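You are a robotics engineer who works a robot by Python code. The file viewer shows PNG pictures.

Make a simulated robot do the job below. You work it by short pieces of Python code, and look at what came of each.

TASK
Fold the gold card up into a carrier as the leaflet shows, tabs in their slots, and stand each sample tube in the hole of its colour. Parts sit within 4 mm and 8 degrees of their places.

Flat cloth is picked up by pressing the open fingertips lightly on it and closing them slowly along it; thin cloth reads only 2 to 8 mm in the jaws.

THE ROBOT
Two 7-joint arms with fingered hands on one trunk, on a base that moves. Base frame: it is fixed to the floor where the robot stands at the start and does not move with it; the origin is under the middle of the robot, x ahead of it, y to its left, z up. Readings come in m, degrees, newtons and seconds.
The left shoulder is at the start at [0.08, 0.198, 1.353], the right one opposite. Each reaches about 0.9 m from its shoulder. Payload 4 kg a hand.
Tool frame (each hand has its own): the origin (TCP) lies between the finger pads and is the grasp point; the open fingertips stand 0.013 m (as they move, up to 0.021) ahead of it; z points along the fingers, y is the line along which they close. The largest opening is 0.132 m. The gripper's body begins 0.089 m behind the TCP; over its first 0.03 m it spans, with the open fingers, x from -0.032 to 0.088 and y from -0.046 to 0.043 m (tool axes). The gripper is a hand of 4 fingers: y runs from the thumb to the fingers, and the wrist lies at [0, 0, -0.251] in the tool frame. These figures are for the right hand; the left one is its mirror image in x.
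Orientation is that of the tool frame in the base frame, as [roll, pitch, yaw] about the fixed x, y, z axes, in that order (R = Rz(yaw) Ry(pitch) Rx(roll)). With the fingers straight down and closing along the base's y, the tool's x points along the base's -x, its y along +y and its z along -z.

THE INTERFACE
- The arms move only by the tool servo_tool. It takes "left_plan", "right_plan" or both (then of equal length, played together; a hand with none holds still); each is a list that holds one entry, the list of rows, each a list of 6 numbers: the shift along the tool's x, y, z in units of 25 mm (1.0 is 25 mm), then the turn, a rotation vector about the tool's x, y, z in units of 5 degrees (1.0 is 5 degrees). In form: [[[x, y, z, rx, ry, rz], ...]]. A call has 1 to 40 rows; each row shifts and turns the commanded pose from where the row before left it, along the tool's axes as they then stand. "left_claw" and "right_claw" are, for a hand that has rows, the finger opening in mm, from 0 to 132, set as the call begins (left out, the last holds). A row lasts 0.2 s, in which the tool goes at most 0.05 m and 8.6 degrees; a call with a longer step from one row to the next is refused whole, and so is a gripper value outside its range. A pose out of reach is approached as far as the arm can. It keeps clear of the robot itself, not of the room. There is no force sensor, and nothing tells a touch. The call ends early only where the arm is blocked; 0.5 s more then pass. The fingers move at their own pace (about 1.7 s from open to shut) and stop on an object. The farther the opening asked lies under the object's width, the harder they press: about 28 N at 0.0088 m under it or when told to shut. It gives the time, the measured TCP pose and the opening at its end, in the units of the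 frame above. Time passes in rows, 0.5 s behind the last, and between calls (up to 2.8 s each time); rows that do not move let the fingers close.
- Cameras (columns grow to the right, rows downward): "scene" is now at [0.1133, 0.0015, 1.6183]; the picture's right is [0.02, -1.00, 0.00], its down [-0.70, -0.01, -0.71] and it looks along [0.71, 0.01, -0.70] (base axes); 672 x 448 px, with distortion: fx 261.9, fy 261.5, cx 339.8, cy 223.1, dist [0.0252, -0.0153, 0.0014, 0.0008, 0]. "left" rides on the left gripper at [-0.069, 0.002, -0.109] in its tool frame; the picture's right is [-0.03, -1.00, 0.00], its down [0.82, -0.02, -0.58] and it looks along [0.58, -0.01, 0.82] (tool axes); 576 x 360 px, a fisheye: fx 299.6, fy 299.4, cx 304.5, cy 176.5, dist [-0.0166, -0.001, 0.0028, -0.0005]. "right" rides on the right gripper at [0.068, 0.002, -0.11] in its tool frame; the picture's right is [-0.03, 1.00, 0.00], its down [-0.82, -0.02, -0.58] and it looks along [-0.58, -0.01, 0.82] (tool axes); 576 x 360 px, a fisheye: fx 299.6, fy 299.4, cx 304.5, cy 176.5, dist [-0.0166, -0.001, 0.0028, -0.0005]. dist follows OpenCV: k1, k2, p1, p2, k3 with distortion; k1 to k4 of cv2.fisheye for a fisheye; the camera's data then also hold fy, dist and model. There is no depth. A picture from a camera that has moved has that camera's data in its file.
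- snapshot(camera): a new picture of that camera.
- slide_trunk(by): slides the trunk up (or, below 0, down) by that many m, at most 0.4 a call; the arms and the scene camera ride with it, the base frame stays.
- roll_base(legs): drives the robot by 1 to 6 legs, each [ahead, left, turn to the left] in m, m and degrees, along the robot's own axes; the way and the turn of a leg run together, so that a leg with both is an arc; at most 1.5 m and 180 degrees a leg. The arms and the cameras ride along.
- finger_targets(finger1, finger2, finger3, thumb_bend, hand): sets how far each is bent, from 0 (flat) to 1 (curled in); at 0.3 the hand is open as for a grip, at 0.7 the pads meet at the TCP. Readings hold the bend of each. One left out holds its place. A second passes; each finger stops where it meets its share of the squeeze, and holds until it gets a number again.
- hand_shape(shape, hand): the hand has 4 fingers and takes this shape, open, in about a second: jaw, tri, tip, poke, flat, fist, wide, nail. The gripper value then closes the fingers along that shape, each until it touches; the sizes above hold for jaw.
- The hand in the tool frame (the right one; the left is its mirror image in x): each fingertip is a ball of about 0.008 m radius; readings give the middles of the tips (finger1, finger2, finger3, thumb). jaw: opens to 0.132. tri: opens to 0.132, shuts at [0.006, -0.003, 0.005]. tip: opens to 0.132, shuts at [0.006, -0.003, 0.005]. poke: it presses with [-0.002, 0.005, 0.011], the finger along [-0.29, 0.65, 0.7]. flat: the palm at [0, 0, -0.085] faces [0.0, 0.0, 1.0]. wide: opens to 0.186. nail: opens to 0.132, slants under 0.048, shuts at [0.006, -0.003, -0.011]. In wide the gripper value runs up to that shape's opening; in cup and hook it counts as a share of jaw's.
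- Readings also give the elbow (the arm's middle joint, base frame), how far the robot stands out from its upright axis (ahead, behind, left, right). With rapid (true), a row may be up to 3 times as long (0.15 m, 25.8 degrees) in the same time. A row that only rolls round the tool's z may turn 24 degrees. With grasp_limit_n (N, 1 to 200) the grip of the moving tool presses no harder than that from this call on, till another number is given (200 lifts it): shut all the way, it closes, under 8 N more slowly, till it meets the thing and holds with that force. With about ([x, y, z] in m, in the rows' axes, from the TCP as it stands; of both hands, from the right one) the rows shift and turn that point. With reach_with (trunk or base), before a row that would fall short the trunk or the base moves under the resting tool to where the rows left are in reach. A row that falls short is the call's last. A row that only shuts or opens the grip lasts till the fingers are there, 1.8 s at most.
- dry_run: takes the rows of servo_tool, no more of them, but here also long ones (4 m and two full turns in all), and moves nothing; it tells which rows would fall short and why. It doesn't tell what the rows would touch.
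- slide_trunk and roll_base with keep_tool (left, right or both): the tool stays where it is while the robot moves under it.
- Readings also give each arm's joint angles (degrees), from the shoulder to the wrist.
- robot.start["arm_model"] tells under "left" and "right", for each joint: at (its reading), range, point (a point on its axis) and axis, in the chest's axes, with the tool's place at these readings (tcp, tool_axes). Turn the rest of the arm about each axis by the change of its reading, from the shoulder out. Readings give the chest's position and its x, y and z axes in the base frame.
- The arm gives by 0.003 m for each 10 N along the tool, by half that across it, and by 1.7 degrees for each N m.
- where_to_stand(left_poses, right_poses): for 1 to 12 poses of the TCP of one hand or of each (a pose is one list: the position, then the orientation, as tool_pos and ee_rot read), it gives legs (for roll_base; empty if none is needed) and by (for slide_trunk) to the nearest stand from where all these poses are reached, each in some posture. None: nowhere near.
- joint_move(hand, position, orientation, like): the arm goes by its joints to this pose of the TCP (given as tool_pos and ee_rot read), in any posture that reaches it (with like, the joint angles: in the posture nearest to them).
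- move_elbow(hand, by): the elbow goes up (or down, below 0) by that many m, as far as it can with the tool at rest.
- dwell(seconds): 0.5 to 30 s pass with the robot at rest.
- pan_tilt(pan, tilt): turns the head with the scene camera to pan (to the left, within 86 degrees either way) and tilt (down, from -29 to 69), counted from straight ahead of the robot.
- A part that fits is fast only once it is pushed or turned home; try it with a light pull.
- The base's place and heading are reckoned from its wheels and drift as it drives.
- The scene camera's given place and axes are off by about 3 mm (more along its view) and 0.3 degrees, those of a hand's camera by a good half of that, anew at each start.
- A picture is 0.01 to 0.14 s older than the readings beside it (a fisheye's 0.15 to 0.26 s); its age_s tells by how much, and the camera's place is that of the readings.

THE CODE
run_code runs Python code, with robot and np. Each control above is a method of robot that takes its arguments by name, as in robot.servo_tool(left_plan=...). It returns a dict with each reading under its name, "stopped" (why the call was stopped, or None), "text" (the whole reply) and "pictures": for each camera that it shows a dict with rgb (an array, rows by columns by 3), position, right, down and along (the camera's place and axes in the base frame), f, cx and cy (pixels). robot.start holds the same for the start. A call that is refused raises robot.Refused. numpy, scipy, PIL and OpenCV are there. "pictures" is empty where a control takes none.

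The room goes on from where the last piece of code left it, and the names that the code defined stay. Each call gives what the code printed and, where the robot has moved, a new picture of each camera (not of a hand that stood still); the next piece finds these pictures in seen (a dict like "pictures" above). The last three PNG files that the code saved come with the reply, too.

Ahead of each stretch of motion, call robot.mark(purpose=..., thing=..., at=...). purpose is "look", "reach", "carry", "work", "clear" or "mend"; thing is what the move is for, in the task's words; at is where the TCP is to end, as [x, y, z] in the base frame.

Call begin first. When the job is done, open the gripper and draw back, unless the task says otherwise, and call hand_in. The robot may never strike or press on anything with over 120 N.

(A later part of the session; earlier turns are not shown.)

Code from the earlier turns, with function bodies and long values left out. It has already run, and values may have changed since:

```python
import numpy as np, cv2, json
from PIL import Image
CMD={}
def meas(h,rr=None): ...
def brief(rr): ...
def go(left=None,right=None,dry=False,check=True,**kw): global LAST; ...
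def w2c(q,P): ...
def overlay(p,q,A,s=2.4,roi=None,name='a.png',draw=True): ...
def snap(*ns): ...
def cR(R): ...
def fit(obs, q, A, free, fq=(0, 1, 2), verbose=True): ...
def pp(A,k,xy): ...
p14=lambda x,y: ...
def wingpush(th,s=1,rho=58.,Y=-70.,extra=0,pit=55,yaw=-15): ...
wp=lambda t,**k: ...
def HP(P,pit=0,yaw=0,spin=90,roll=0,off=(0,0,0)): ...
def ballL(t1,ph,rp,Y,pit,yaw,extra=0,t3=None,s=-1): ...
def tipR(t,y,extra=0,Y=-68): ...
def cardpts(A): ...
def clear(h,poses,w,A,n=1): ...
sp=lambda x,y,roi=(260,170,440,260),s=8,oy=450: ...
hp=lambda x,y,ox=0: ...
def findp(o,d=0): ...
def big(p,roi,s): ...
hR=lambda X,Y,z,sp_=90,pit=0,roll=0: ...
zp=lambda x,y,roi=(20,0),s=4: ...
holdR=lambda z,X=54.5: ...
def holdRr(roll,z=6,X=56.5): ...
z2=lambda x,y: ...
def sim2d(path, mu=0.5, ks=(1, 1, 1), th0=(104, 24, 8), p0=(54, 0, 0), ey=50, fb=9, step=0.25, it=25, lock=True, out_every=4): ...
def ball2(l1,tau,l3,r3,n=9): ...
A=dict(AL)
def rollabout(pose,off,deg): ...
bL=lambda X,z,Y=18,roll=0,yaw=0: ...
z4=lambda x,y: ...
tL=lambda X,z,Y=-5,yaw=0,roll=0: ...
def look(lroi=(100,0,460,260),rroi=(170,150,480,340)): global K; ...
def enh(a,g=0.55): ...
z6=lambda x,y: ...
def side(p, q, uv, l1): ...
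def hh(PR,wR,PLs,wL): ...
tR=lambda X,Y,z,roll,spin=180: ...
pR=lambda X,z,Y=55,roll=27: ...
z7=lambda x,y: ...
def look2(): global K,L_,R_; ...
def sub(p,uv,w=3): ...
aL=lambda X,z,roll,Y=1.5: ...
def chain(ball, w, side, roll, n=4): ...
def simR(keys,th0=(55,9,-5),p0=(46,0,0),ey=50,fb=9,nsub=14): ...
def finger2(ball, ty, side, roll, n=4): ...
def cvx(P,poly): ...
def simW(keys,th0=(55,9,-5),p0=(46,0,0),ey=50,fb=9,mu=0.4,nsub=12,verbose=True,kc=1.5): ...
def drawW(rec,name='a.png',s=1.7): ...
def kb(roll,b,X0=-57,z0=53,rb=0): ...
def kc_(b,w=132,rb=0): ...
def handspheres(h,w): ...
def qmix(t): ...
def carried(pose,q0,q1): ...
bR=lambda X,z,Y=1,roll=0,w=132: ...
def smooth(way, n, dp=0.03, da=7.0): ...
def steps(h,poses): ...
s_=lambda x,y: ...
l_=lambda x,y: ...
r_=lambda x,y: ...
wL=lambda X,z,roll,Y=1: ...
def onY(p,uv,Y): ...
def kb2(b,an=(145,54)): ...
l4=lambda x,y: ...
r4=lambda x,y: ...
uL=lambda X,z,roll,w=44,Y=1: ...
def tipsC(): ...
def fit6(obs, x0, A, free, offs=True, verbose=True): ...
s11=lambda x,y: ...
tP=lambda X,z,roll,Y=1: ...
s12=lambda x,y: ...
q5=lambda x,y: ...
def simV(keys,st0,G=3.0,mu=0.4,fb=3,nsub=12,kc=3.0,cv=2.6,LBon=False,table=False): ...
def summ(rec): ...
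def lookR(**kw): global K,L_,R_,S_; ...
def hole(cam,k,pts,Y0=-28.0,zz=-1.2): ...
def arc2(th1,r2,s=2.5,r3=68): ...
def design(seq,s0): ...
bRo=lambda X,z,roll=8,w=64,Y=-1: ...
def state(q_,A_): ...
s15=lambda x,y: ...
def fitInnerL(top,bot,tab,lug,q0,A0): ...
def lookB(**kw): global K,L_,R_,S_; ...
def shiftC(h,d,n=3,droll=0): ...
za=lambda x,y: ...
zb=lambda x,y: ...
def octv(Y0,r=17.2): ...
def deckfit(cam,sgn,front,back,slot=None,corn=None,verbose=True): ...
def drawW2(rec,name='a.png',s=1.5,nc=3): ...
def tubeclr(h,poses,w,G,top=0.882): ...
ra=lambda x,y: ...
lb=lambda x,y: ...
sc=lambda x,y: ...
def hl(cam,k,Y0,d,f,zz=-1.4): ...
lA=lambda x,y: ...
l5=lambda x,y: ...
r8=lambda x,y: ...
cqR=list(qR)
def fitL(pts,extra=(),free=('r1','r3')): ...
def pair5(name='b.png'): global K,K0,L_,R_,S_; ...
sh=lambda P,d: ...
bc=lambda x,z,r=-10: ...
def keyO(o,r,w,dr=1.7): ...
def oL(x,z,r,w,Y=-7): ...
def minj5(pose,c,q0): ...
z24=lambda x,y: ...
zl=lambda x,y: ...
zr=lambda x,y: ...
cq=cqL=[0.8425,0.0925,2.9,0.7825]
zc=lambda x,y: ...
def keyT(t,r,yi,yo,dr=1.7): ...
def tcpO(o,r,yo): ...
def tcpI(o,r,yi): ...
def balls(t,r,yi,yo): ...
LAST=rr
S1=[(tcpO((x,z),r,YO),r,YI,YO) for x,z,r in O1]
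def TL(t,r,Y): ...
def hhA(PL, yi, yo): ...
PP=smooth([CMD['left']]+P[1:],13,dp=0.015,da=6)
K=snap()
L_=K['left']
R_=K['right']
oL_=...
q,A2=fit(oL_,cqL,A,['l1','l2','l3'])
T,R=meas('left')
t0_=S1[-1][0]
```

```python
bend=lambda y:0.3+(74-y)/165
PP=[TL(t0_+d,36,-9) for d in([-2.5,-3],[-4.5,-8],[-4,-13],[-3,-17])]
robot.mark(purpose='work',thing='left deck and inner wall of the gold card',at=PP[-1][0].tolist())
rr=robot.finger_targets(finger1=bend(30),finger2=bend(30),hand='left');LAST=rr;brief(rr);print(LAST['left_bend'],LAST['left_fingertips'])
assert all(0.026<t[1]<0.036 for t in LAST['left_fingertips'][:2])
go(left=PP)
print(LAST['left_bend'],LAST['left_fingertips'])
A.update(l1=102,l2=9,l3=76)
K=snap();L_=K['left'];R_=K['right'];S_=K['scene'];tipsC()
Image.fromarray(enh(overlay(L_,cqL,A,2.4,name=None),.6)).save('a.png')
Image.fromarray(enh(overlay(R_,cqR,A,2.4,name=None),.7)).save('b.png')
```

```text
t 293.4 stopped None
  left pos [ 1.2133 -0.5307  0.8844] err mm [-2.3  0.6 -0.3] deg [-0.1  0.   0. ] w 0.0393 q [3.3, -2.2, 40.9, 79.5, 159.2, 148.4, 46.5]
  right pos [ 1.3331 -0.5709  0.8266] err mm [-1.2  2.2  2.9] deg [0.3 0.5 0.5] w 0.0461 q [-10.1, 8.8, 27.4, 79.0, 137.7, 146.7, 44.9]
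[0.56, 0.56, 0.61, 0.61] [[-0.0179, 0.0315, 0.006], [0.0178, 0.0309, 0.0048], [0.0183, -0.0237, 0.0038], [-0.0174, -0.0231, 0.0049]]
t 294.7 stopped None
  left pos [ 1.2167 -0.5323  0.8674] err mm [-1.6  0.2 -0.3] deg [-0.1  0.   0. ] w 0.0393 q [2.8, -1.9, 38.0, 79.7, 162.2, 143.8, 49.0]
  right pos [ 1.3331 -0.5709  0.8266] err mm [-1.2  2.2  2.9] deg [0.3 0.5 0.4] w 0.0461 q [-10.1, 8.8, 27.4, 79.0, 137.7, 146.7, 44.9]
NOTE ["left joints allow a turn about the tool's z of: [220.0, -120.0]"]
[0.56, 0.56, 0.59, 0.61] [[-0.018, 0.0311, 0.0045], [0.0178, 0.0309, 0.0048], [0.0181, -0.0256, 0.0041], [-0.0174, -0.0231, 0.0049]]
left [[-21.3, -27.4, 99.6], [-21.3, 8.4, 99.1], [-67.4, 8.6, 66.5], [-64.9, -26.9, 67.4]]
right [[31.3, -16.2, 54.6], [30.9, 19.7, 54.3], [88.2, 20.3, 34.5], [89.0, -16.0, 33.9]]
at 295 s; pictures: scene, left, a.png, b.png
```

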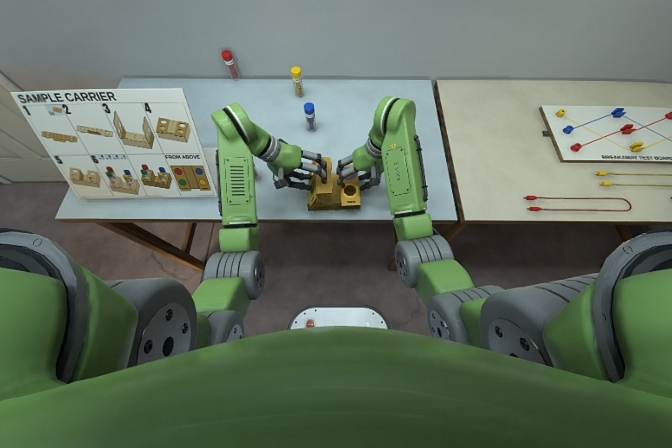

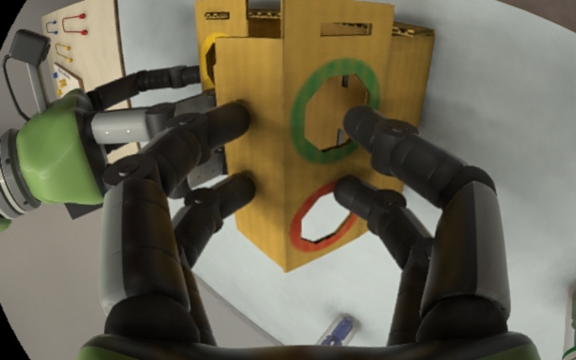

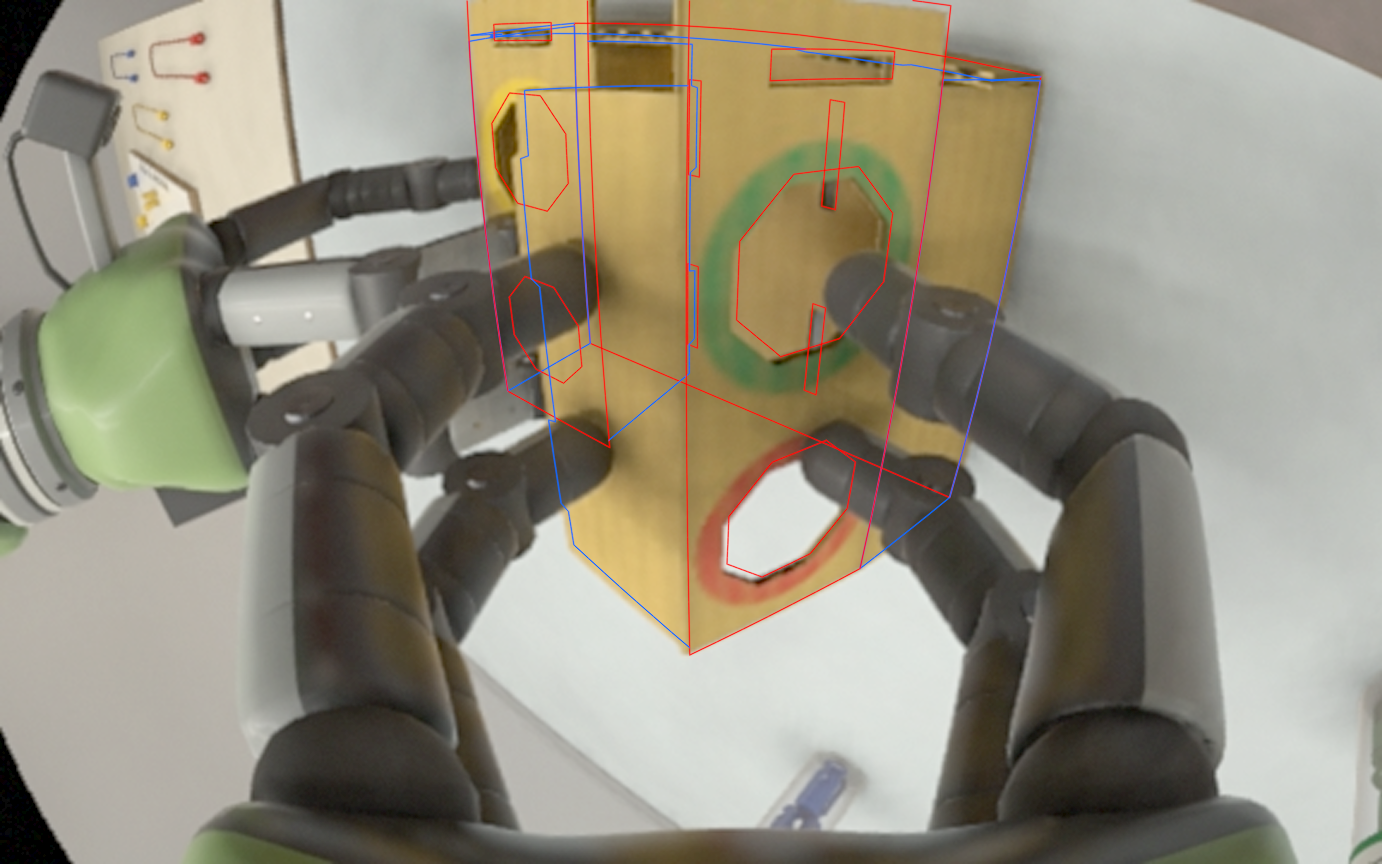

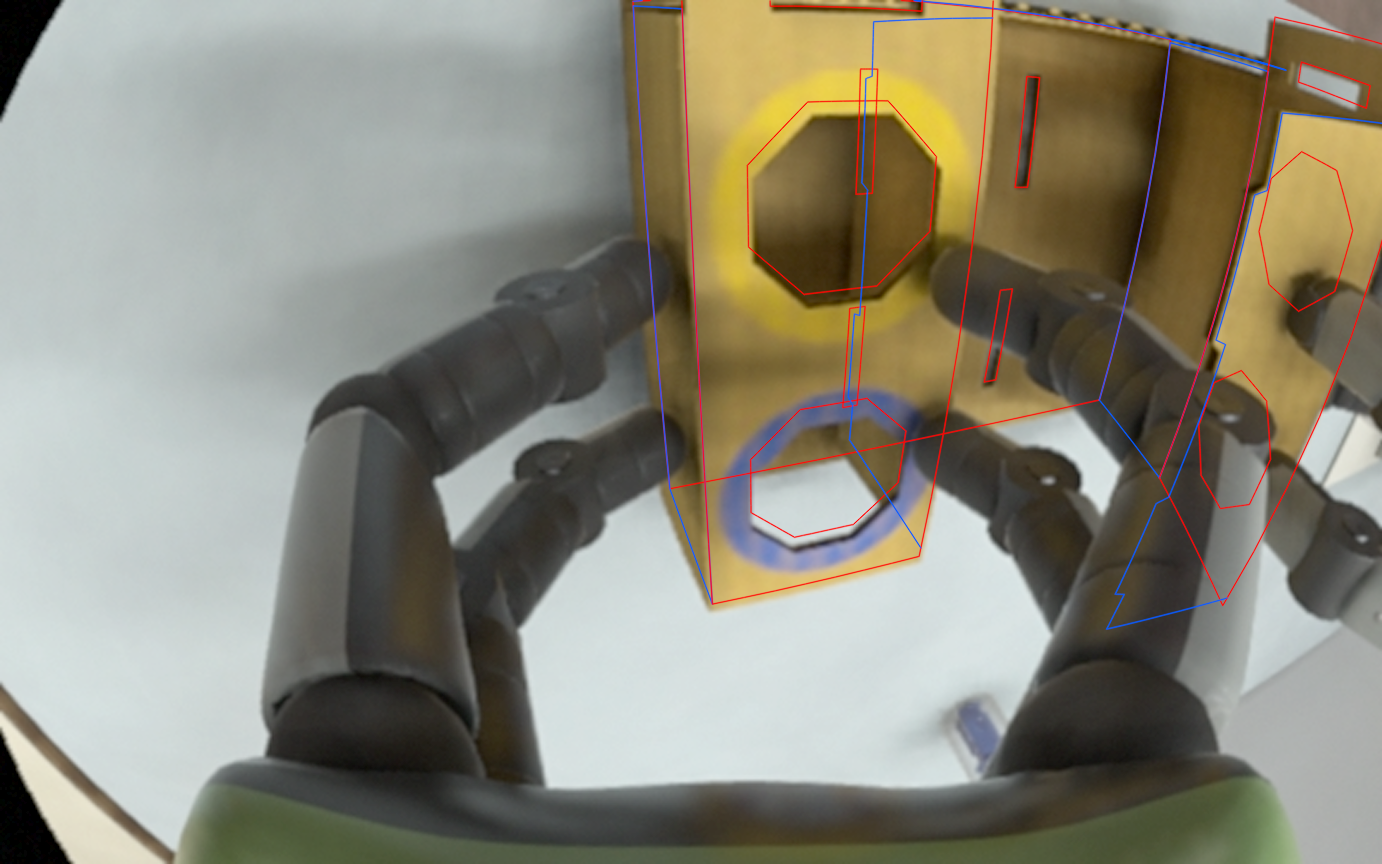

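```python
YI,YO=31,39
rr=robot.finger_targets(finger3=bend(YO-1),thumb_bend=bend(YO-1),hand='left');LAST=rr;brief(rr);print(LAST['left_bend'],LAST['left_fingertips']);tipsC()
assert all(0.034<-t[1]<0.044 for t in LAST['left_fingertips'][2:]) and all(0.026<t[1]<0.036 for t in LAST['left_fingertips'][:2])
def iL(x,z,r,Y=-9,bx=-1.5): return TL(tcpI((x+bx,z),r,YI),r,Y)
W=[(22.5,94,36),(25,87,35.5),(24,78,31),(20.3,68,23),(18.3,62,19)]
PP=smooth([CMD['left']]+[iL(*k) for k in W],9,dp=0.008,da=4);steps('left',PP)
robot.mark(purpose='work',thing='left deck and inner wall of the gold card',at=PP[-1][0].tolist())
go(left=PP)
print(LAST['left_bend'],LAST['left_fingertips'])
A.update(l1=90,l2=53,l3=98)
K=snap();L_=K['left'];R_=K['right'];S_=K['scene'];tipsC()
Image.fromarray(enh(overlay(L_,cqL,A,2.4,name=None),.6)).save('a.png')
Image.fromarray(enh(overlay(R_,cqR,A,2.4,name=None),.7)).save('b.png')
Image.fromarray(enh(big(L_,(200,0,440,270),5),.6)).save('c.png')
```

```text
t 295.6 stopped None
  left pos [ 1.2166 -0.5323  0.8674] err mm [-1.7  0.2 -0.3] deg [-0.1  0.   0. ] w 0.0555 q [2.9, -1.9, 38.1, 79.7, 162.2, 143.8, 49.0]
  right pos [ 1.3331 -0.5709  0.8266] err mm [-1.2  2.2  2.9] deg [0.3 0.5 0.4] w 0.0461 q [-10.1, 8.8, 27.4, 79.0, 137.7, 146.7, 44.9]
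[0.56, 0.56, 0.51, 0.51] [[-0.0181, 0.0327, 0.0051], [0.0178, 0.0309, 0.0048], [0.0177, -0.0394, 0.0047], [-0.0178, -0.0391, 0.0055]]
left [[-19.7, -27.5, 100.0], [-21.4, 8.3, 99.1], [-78.3, 8.1, 57.9], [-77.6, -27.4, 57.5]]
right [[31.3, -16.2, 54.6], [30.9, 19.7, 54.3], [88.2, 20.3, 34.5], [89.0, -16.0, 33.9]]
left mm [3, 6, 5, 4, 3, 2, 2, 3, 2] deg [0.0, 0.2, 1.1, 2.9, 2.9, 2.9, 2.9, 2.9, 1.4]
t 297.8 stopped None
  left pos [ 1.2169 -0.5326  0.8379] err mm [-1.2 -0.2 -1.2] deg [-0.1 -0.2  0. ] w 0.0549 q [-6.2, -2.5, 41.5, 76.8, 142.6, 145.0, 49.3]
  right pos [ 1.3332 -0.571   0.8266] err mm [-1.1  2.1  2.9] deg [0.3 0.5 0.4] w 0.0462 q [-10.2, 8.9, 27.3, 79.0, 137.7, 146.7, 44.9]
NOTE ["left joints allow a turn about the tool's z of: [230.0, -130.0]"]
[0.56, 0.56, 0.51, 0.51] [[-0.0177, 0.0298, 0.0054], [0.0178, 0.0309, 0.0048], [0.0184, -0.04, 0.0049], [-0.0178, -0.0391, 0.0055]]
left [[-18.9, -27.3, 60.1], [-18.1, 8.2, 61.0], [-85.0, 8.7, 37.6], [-83.9, -27.5, 37.3]]
right [[31.4, -16.2, 54.6], [29.7, 20.9, 54.1], [88.4, 20.3, 34.5], [89.2, -16.0, 33.9]]
at 298 s; pictures: scene, left, a.png, b.png, c.png
```

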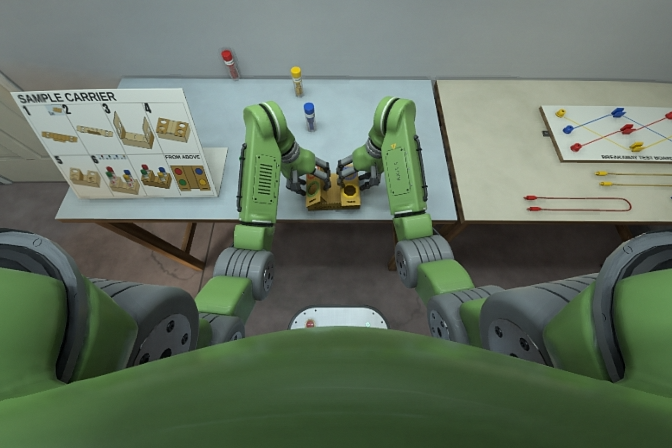

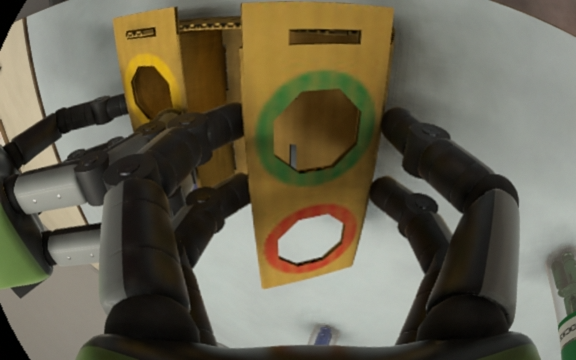

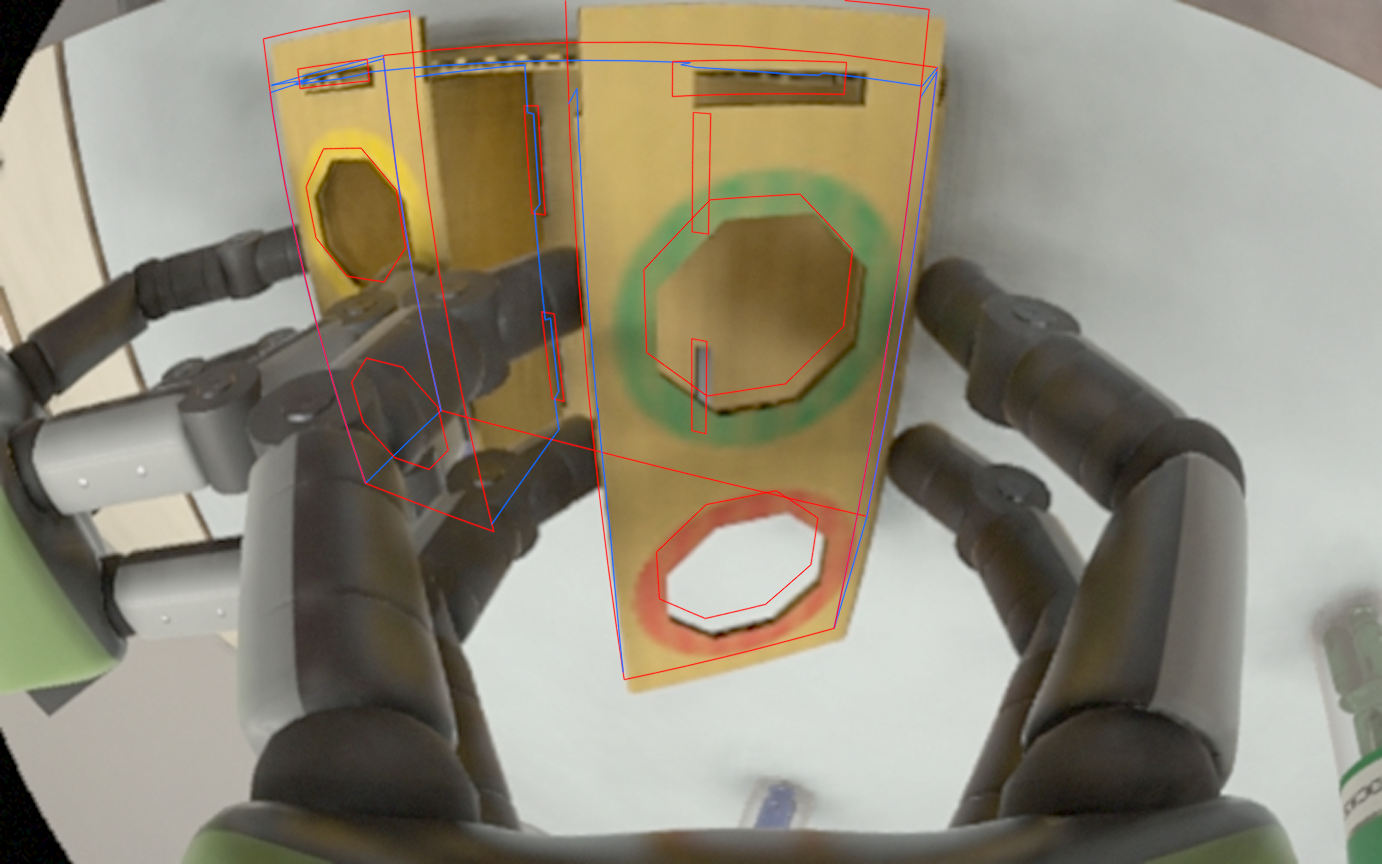

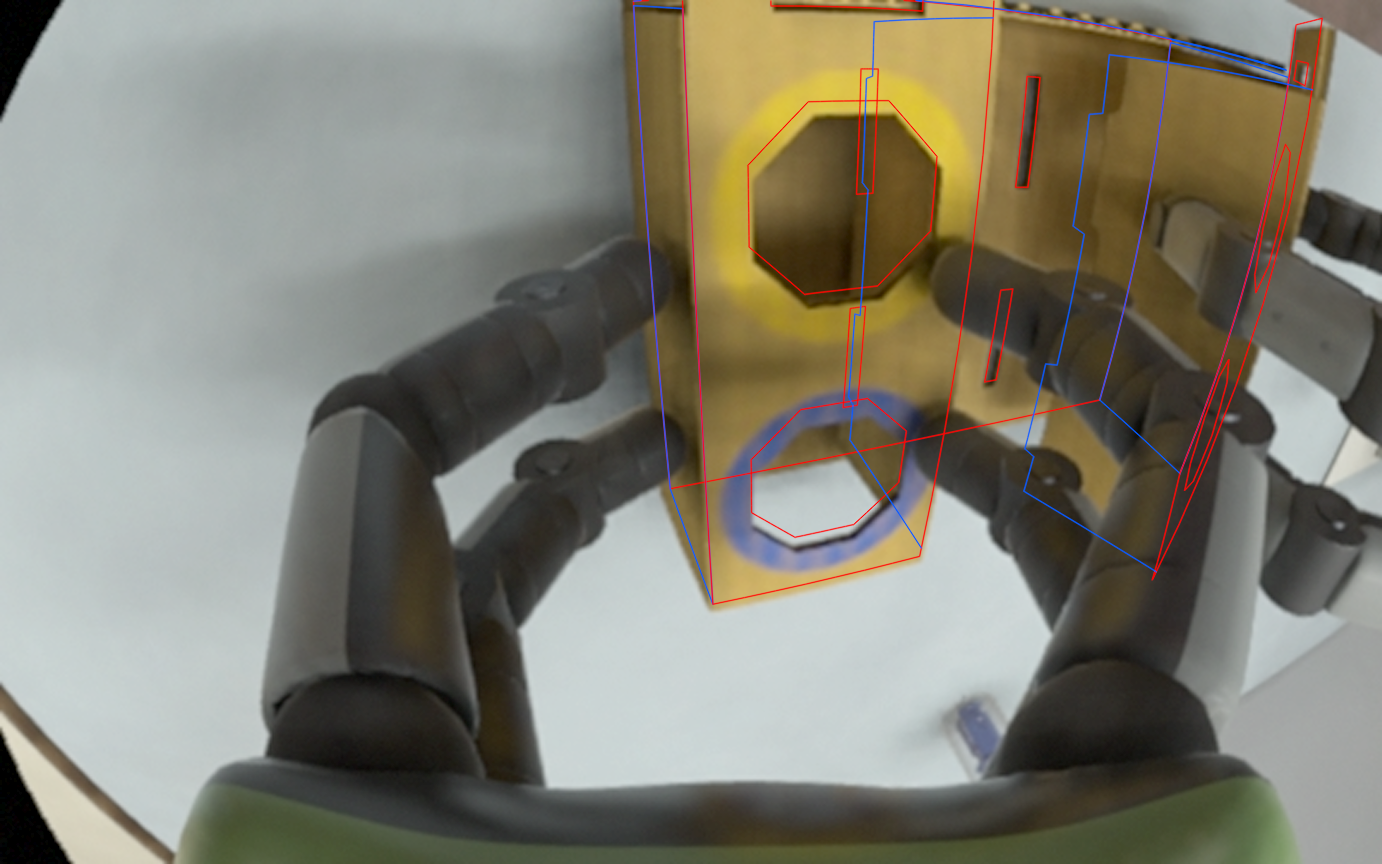

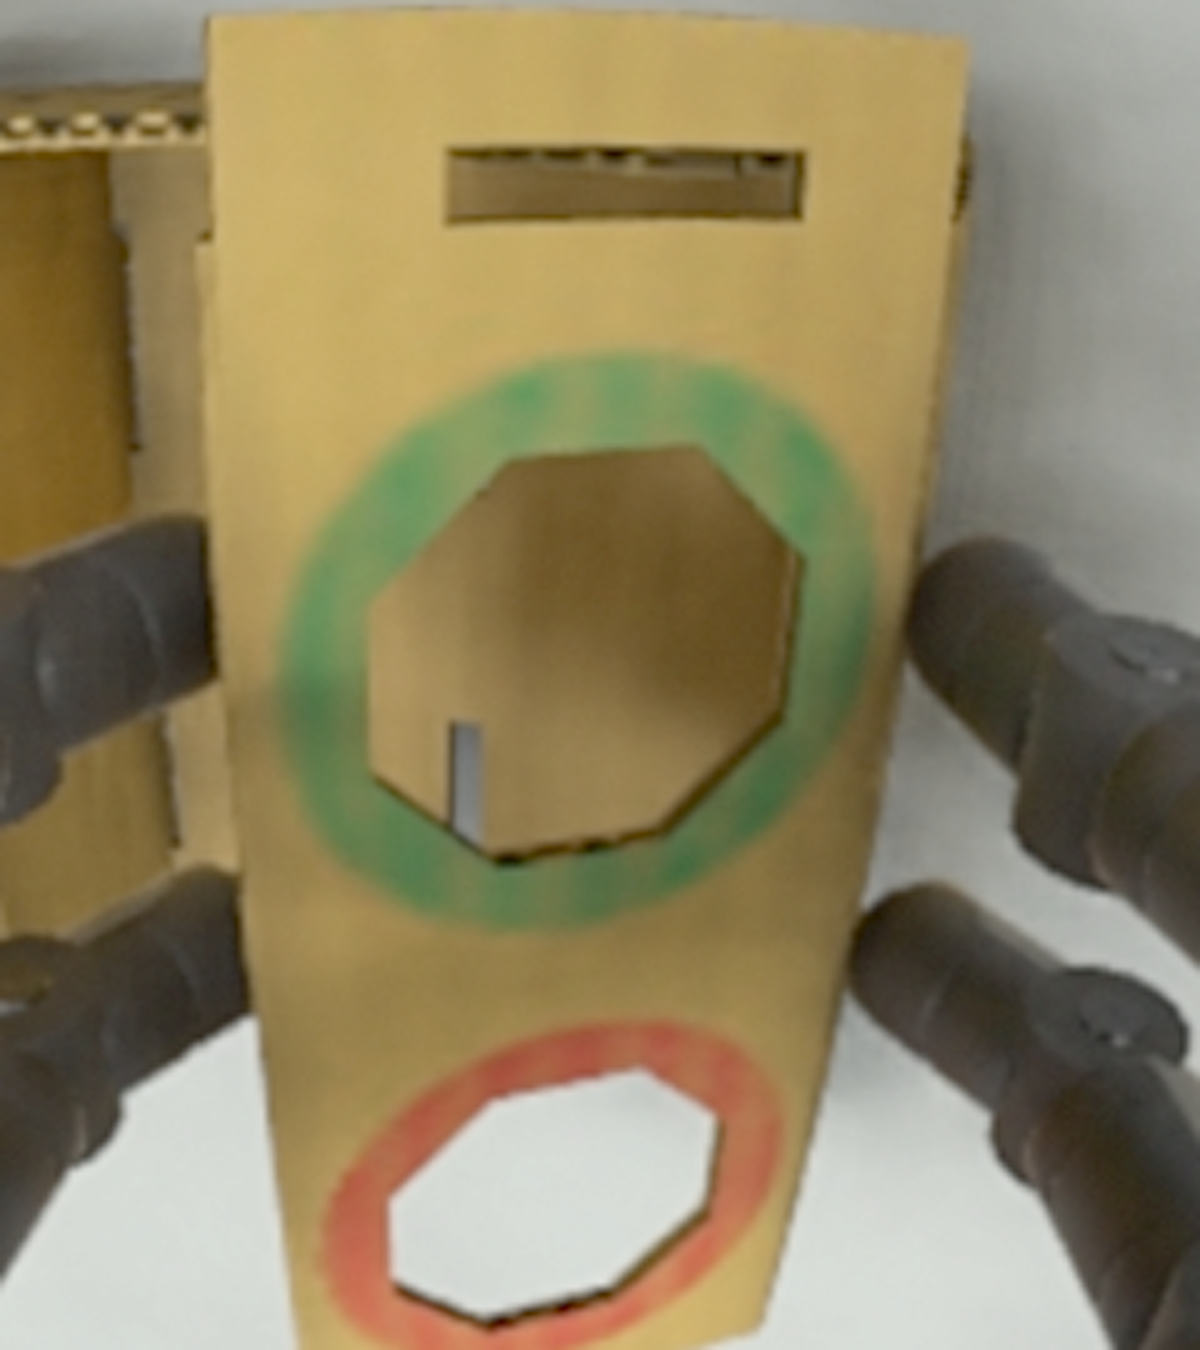

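```python
zc=lambda x,y:((x+.5)/5-.5+200,(y+.5)/5-.5)
oL_=[(L_,'l2',(0,-77,-1.3),zc(968,42)),(L_,'l2',(53.7,-77,-1.3),zc(208,16)),(L_,'l2',(53.7,63.5,-1.3),z24(630,693)),(L_,'l2',(0,63.5,-1.3),z24(846,638)),
(L_,'l2',(13.5,-67.5,-1.3),zc(806,148)),(L_,'l2',(39.5,-67.5,-1.3),zc(445,147)),(L_,'l2',(39.5,-62.5,-1.3),zc(446,225)),(L_,'l2',(13.5,-62.5,-1.3),zc(802,221)),
(L_,'base',(-21.8,15.5,1.4),zc(448,720)),(L_,'base',(-26.2,15.5,1.4),zc(482,722)),(L_,'base',(21.8,-46.5,1.4),zc(126,232)),(L_,'base',(21.8,-15.5,1.4),zc(140,451)),(L_,'base',(21.8,46.5,1.4),zc(181,849))]
oL_+=hl(L_,'l2',-28.5,dict(fi=(510,461),fo=(698,445),of=(806,555),ob=(786,718),bo=(665,838),bi=(497,868),ib=(368,778),**{'if':(366,610)}),zc)+hl(L_,'l2',30.5,dict(fo=(642,1066),of=(724,1112),ob=(712,1219),bo=(612,1298),bi=(489,1333),ib=(392,1290),**{'if':(388,1198)}),zc)
q,A2=fit(oL_,cqL,A,['l1','l2'])
print(pp(A2,'l2',np.array([[0,0],[53.7,0]])))
T,R=meas('left');print(w2c(q,T+np.array(LAST['left_fingertips'])@R.T).round(1))
Image.fromarray(enh(overlay(L_,q,A2,4,roi=(90,0,420,300),name=None),.6)).save('a.png')
Image.fromarray(enh(overlay(R_,cqR,A2,7,roi=(400,0,576,160),name=None),.6)).save('b.png')
Image.fromarray(enh(big(R_,(400,0,576,160),7),.55)).save('c.png')
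```

```text
[0.8408 0.0934 2.691  0.7825] {'e': 89.0, 'r1': 91.0, 'r2': 88.0, 'r3': 93.0, 'l1': 90.1, 'l2': 50.7, 'l3': 98.0} res [[0.4, -0.2], [0.9, -0.4], [1.3, 0.7], [-2.3, -0.8], [-1.1, 1.0], [-1.0, 0.8], [-1.5, 0.2], [-1.5, -0.1], [0.1, -0.2], [-0.4, 0.7], [0.2, -0.5], [0.3, 1.4], [-0.3, -0.3], [1.1, -0.2], [0.5, -0.0], [-0.2, 0.8], [-0.4, -0.2], [-0.4, 0.2], [1.1, 0.2], [2.1, 0.8], [1.8, -0.1], [-0.5, -1.6], [-0.1, -0.4], [-1.0, -2.9], [0.1, -1.8], [0.2, -2.1], [0.8, -0.6], [0.8, -1.2]]
[[-76.9209   0.      44.2999]
 [-35.2839   0.      78.2123]]
[[-17.1 -28.4  60.1]
 [-16.4   7.1  61. ]
 [-83.3   7.4  37.6]
 [-82.1 -28.8  37.3]]
at 298 s; pictures: a.png, b.png, c.png
```

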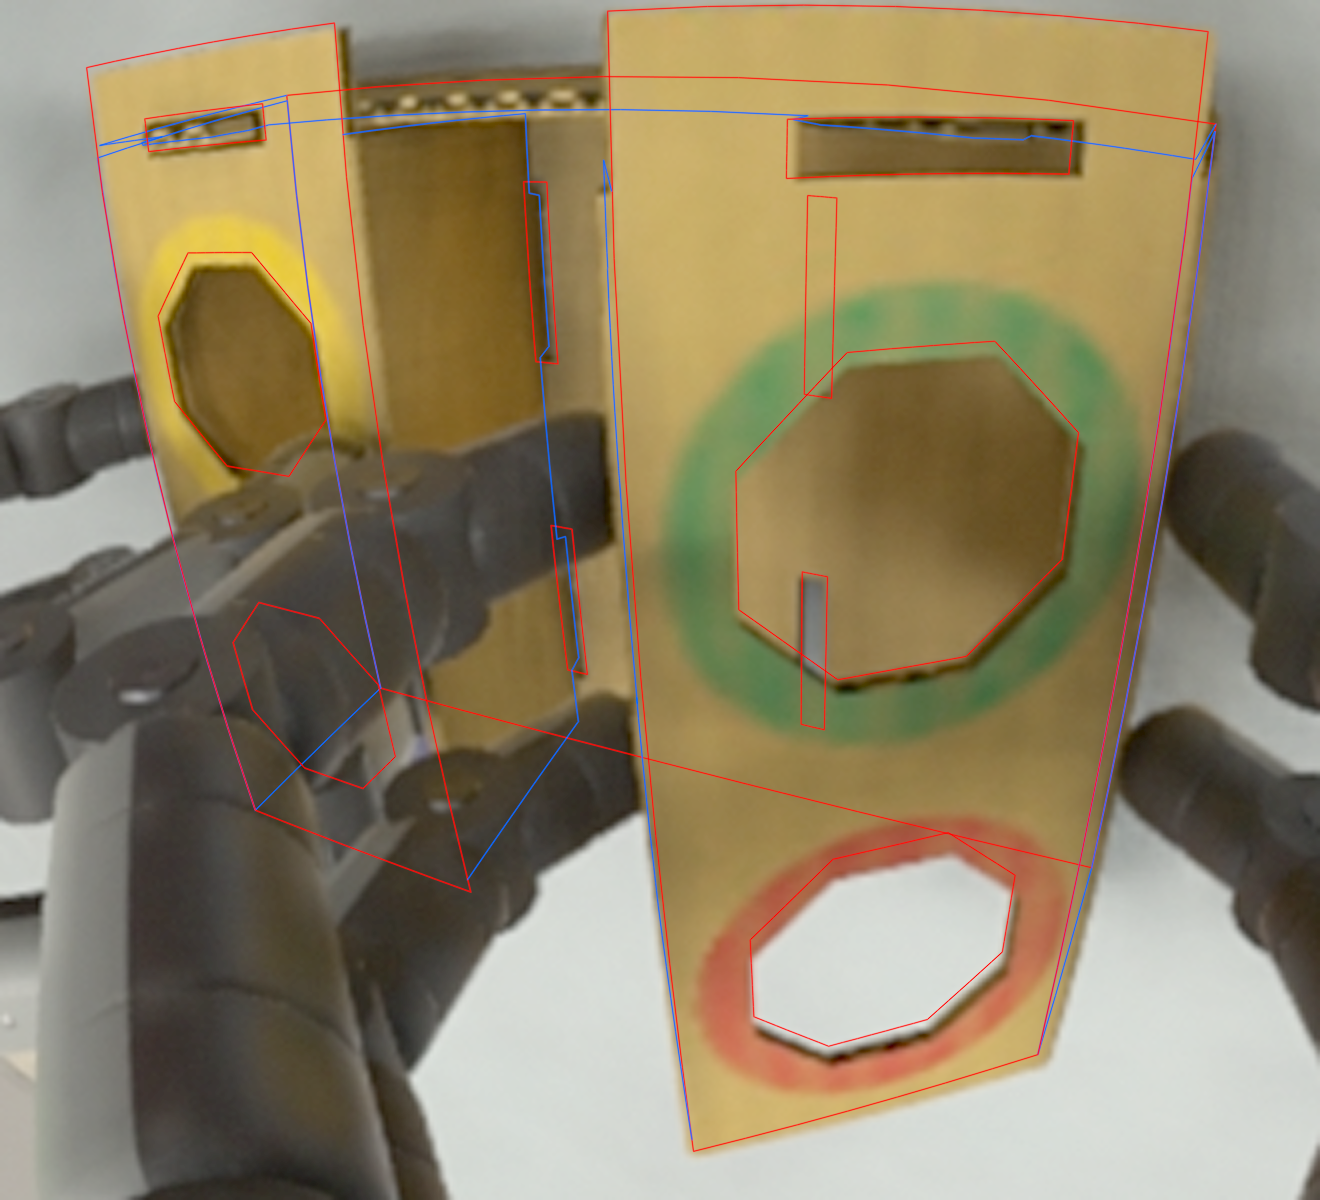

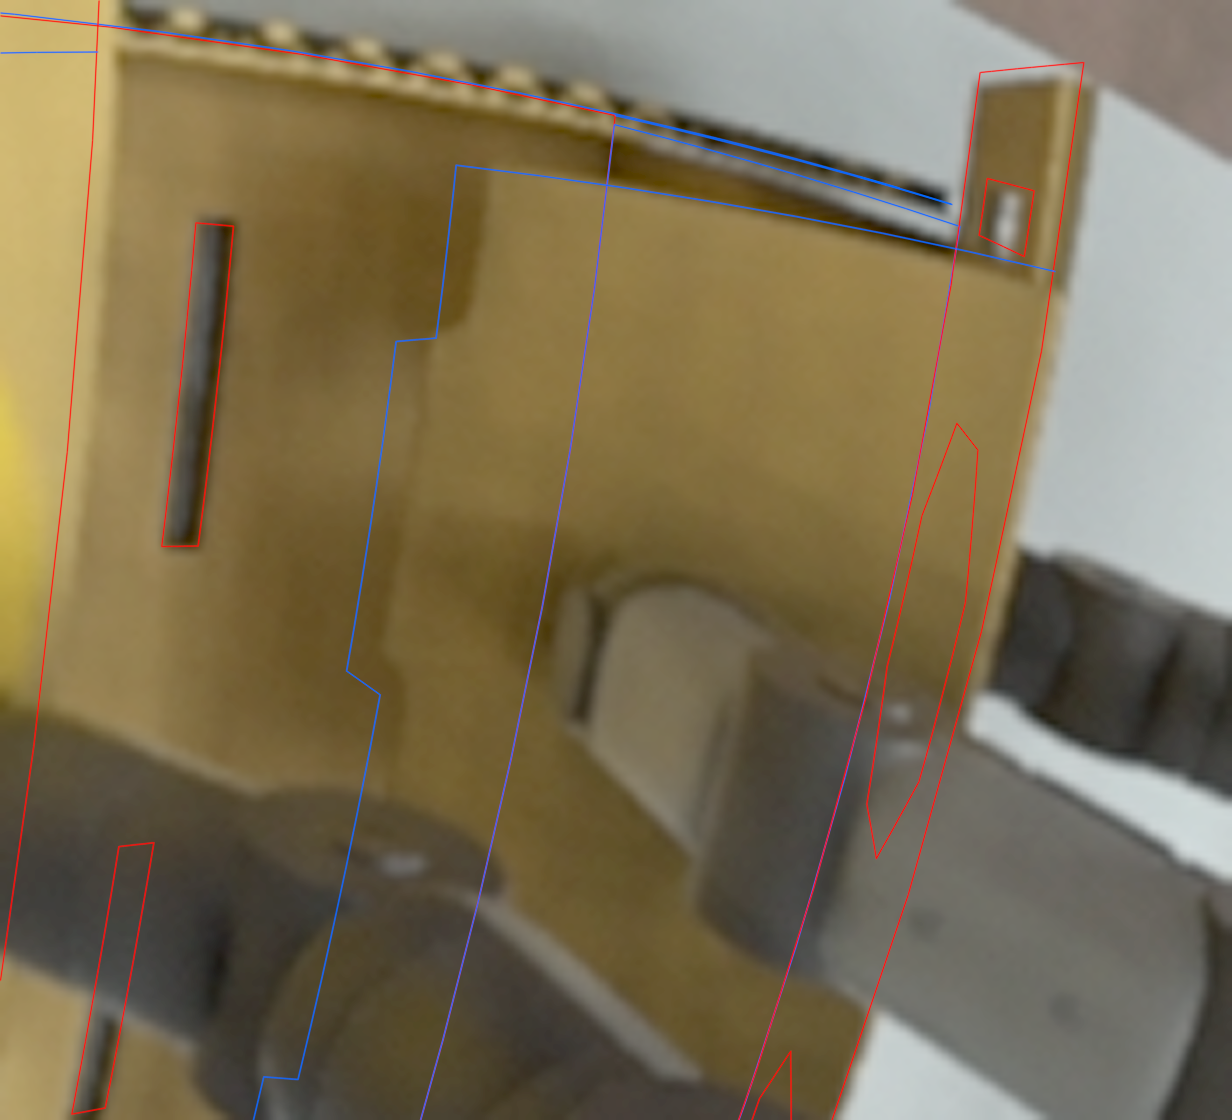

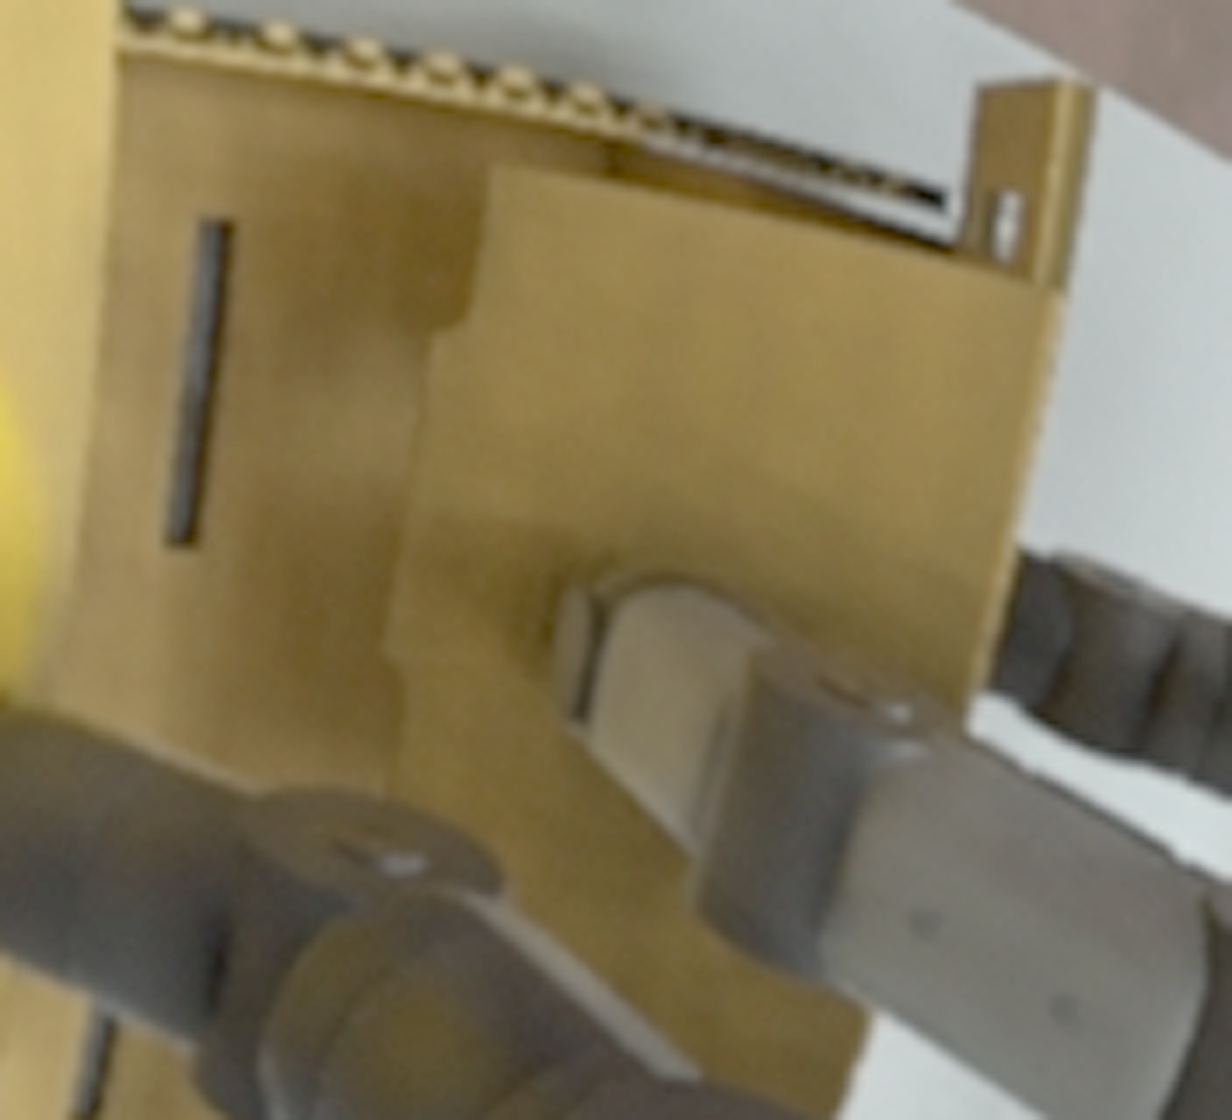

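```python
print(LAST['right_fingertips'])
def byO(xo,zi,r): return (xo-70*np.cos(np.radians(r)),zi,r)
W=[byO(83.8,52,13),byO(83.5,42,8),byO(83.5,33,5),byO(83.8,26,5),byO(84,22,5)]
print(np.round(W,1),[round(z-70*np.sin(np.radians(r)),1) for x,z,r in W])
P=[iL(*k) for k in W]
hh([meas('right')]*len(P),66,P,2*(YI-8))
s8=((90,51,101),np.array([73,22,82.]),(104,95,141))
KS=[(tcpI((x-1,z),r,YI),r,YI,YO) for x,z,r in[(18.5,60.5,19)]+W]
st,rec=simV([keyT(*k) for k in KS],s8,mu=1,nsub=10);summ(rec)
Image.fromarray(enh(big(S_,(270,130,400,225),9),.7)).save('a.png')
```

```text
[[0.0182, 0.0431, 0.0011], [-0.0189, 0.0444, 0.002], [-0.0179, -0.0174, 0.0051], [0.0184, -0.0181, 0.0055]]
[[15.6 52.  13. ]
 [14.2 42.   8. ]
 [13.8 33.   5. ]
 [14.1 26.   5. ]
 [14.3 22.   5. ]] [np.float64(36.3), np.float64(32.3), np.float64(26.9), np.float64(19.9), np.float64(15.9)]
0:f2.4/f2.4 27 | 1:f2.4/f2.6 22 | 2:f2.5/f2.8 18 | 3:f2.4/f2.8 17 | 4:f2.4/f2.8 17
  b [15. 52.] th [ 92.  57. 102.] hinge [29. 71.] tip [14. 27.] [(0, 2, 22, 3.1), (13, 0, 35, 2.8)]
  b [13. 42.] th [ 93.  67. 100.] hinge [24. 62.] tip [16. 16.] [(0, 2, 21, 3.1), (13, 0, 31, 3.4)]
  b [13. 33.] th [93. 77. 96.] hinge [22. 54.] tip [18.  7.] [(0, 2, 21, 2.7), (13, 0, 26, 7.0)]
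  b [13. 26.] th [93. 83. 93.] hinge [21. 48.] tip [20.  1.] [(0, 2, 22, 2.7), (13, 0, 19, 9.2)]
  b [13. 22.] th [93. 83. 93.] hinge [21. 48.] tip [20.  1.] [(0, 2, 26, 2.5), (13, 0, 15, 9.7)]
at 298 s; pictures: a.png
```

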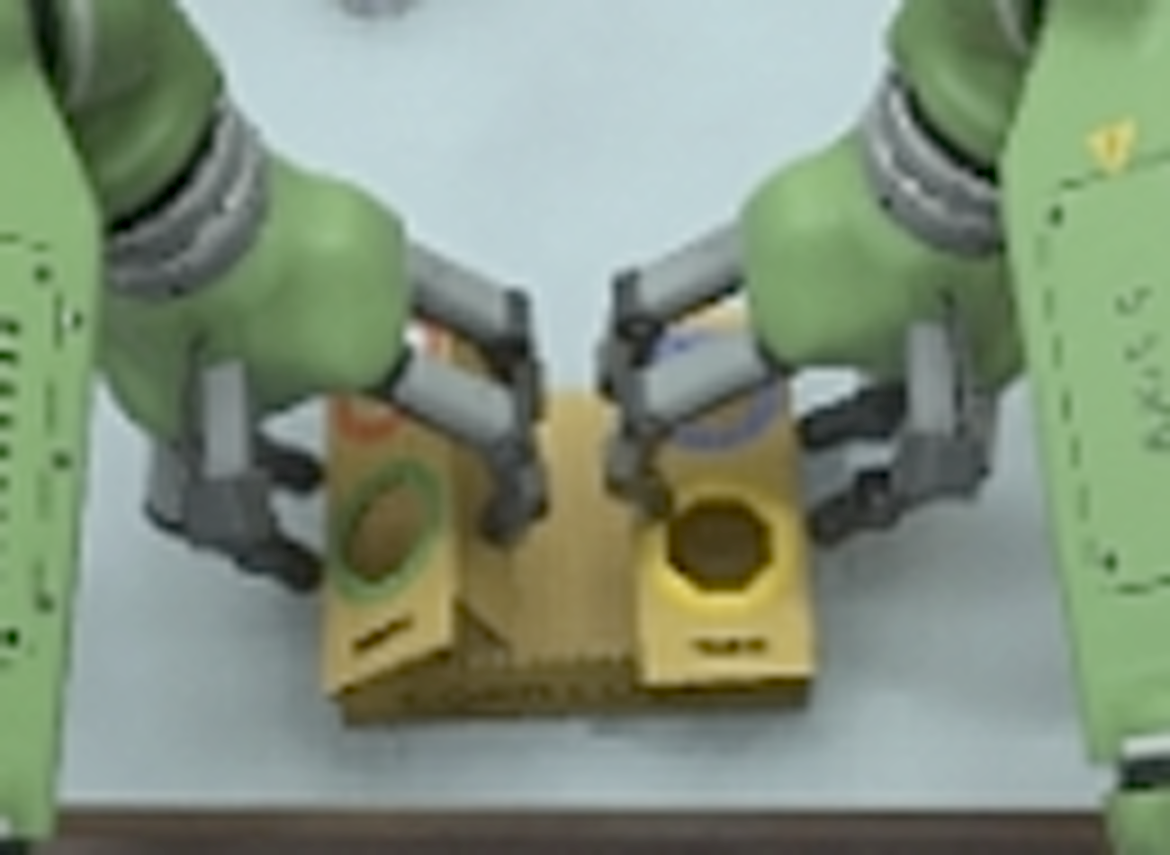

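```python
W=[byO(84,53,13.5),byO(83.8,44,8),byO(83.8,36,4)]
PP=smooth([CMD['left']]+[iL(x,z+1,r,-9,-1.2) for x,z,r in W],7,dp=0.008,da=4);steps('left',PP)
hh([meas('right')]*len(PP),66,PP,2*(YI-8))
robot.mark(purpose='work',thing='left deck of the gold card, lug over the tab',at=PP[-1][0].tolist())
go(left=PP)
print(LAST['left_bend'],LAST['left_fingertips'])
A.update(l1=91,l2=76,l3=96)
K=snap();L_=K['left'];R_=K['right'];S_=K['scene'];tipsC()
Image.fromarray(enh(big(S_,(270,130,400,225),9),.7)).save('a.png')
Image.fromarray(enh(big(R_,(400,0,576,160),7),.55)).save('b.png')
Image.fromarray(enh(big(L_,(170,0,410,270),5),.6)).save('c.png')
```

```text
left mm [1, 2, 3, 3, 3, 4, 2] deg [1.3, 2.5, 2.5, 2.5, 2.5, 2.5, 1.2]
0:f2.4/f2.3 31 | 1:f2.4/f2.4 29 | 2:f2.4/f2.4 27 | 3:f2.4/f2.5 25 | 4:f2.4/f2.6 23 | 5:f2.6/f2.8 20 | 6:f2.5/f2.8 18
t 299.5 stopped None
  left pos [ 1.2208 -0.5354  0.8226] err mm [-0.7 -1.5  0.3] deg [-0. -0. -0.] w 0.0548 q [-15.2, -0.9, 44.1, 70.1, 125.2, 146.5, 50.4]
  right pos [ 1.3332 -0.571   0.8265] err mm [-1.1  2.1  2.8] deg [0.3 0.5 0.5] w 0.0465 q [-10.2, 8.8, 27.4, 79.0, 137.7, 146.7, 44.9]
NOTE ["left joints allow a turn about the tool's z of: [240.0, -130.0]"]
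[0.57, 0.56, 0.51, 0.51] [[-0.0177, 0.0298, 0.0054], [0.0183, 0.0306, 0.0053], [0.0184, -0.04, 0.0049], [-0.0184, -0.0409, 0.0051]]
left [[-14.0, -28.4, 36.8], [-13.2, 7.6, 36.9], [-83.6, 7.8, 32.4], [-84.6, -29.0, 32.2]]
right [[31.4, -16.3, 54.5], [29.6, 20.8, 54.0], [88.3, 20.3, 34.4], [89.2, -16.0, 33.8]]
at 299 s; pictures: scene, left, a.png, b.png, c.png
```

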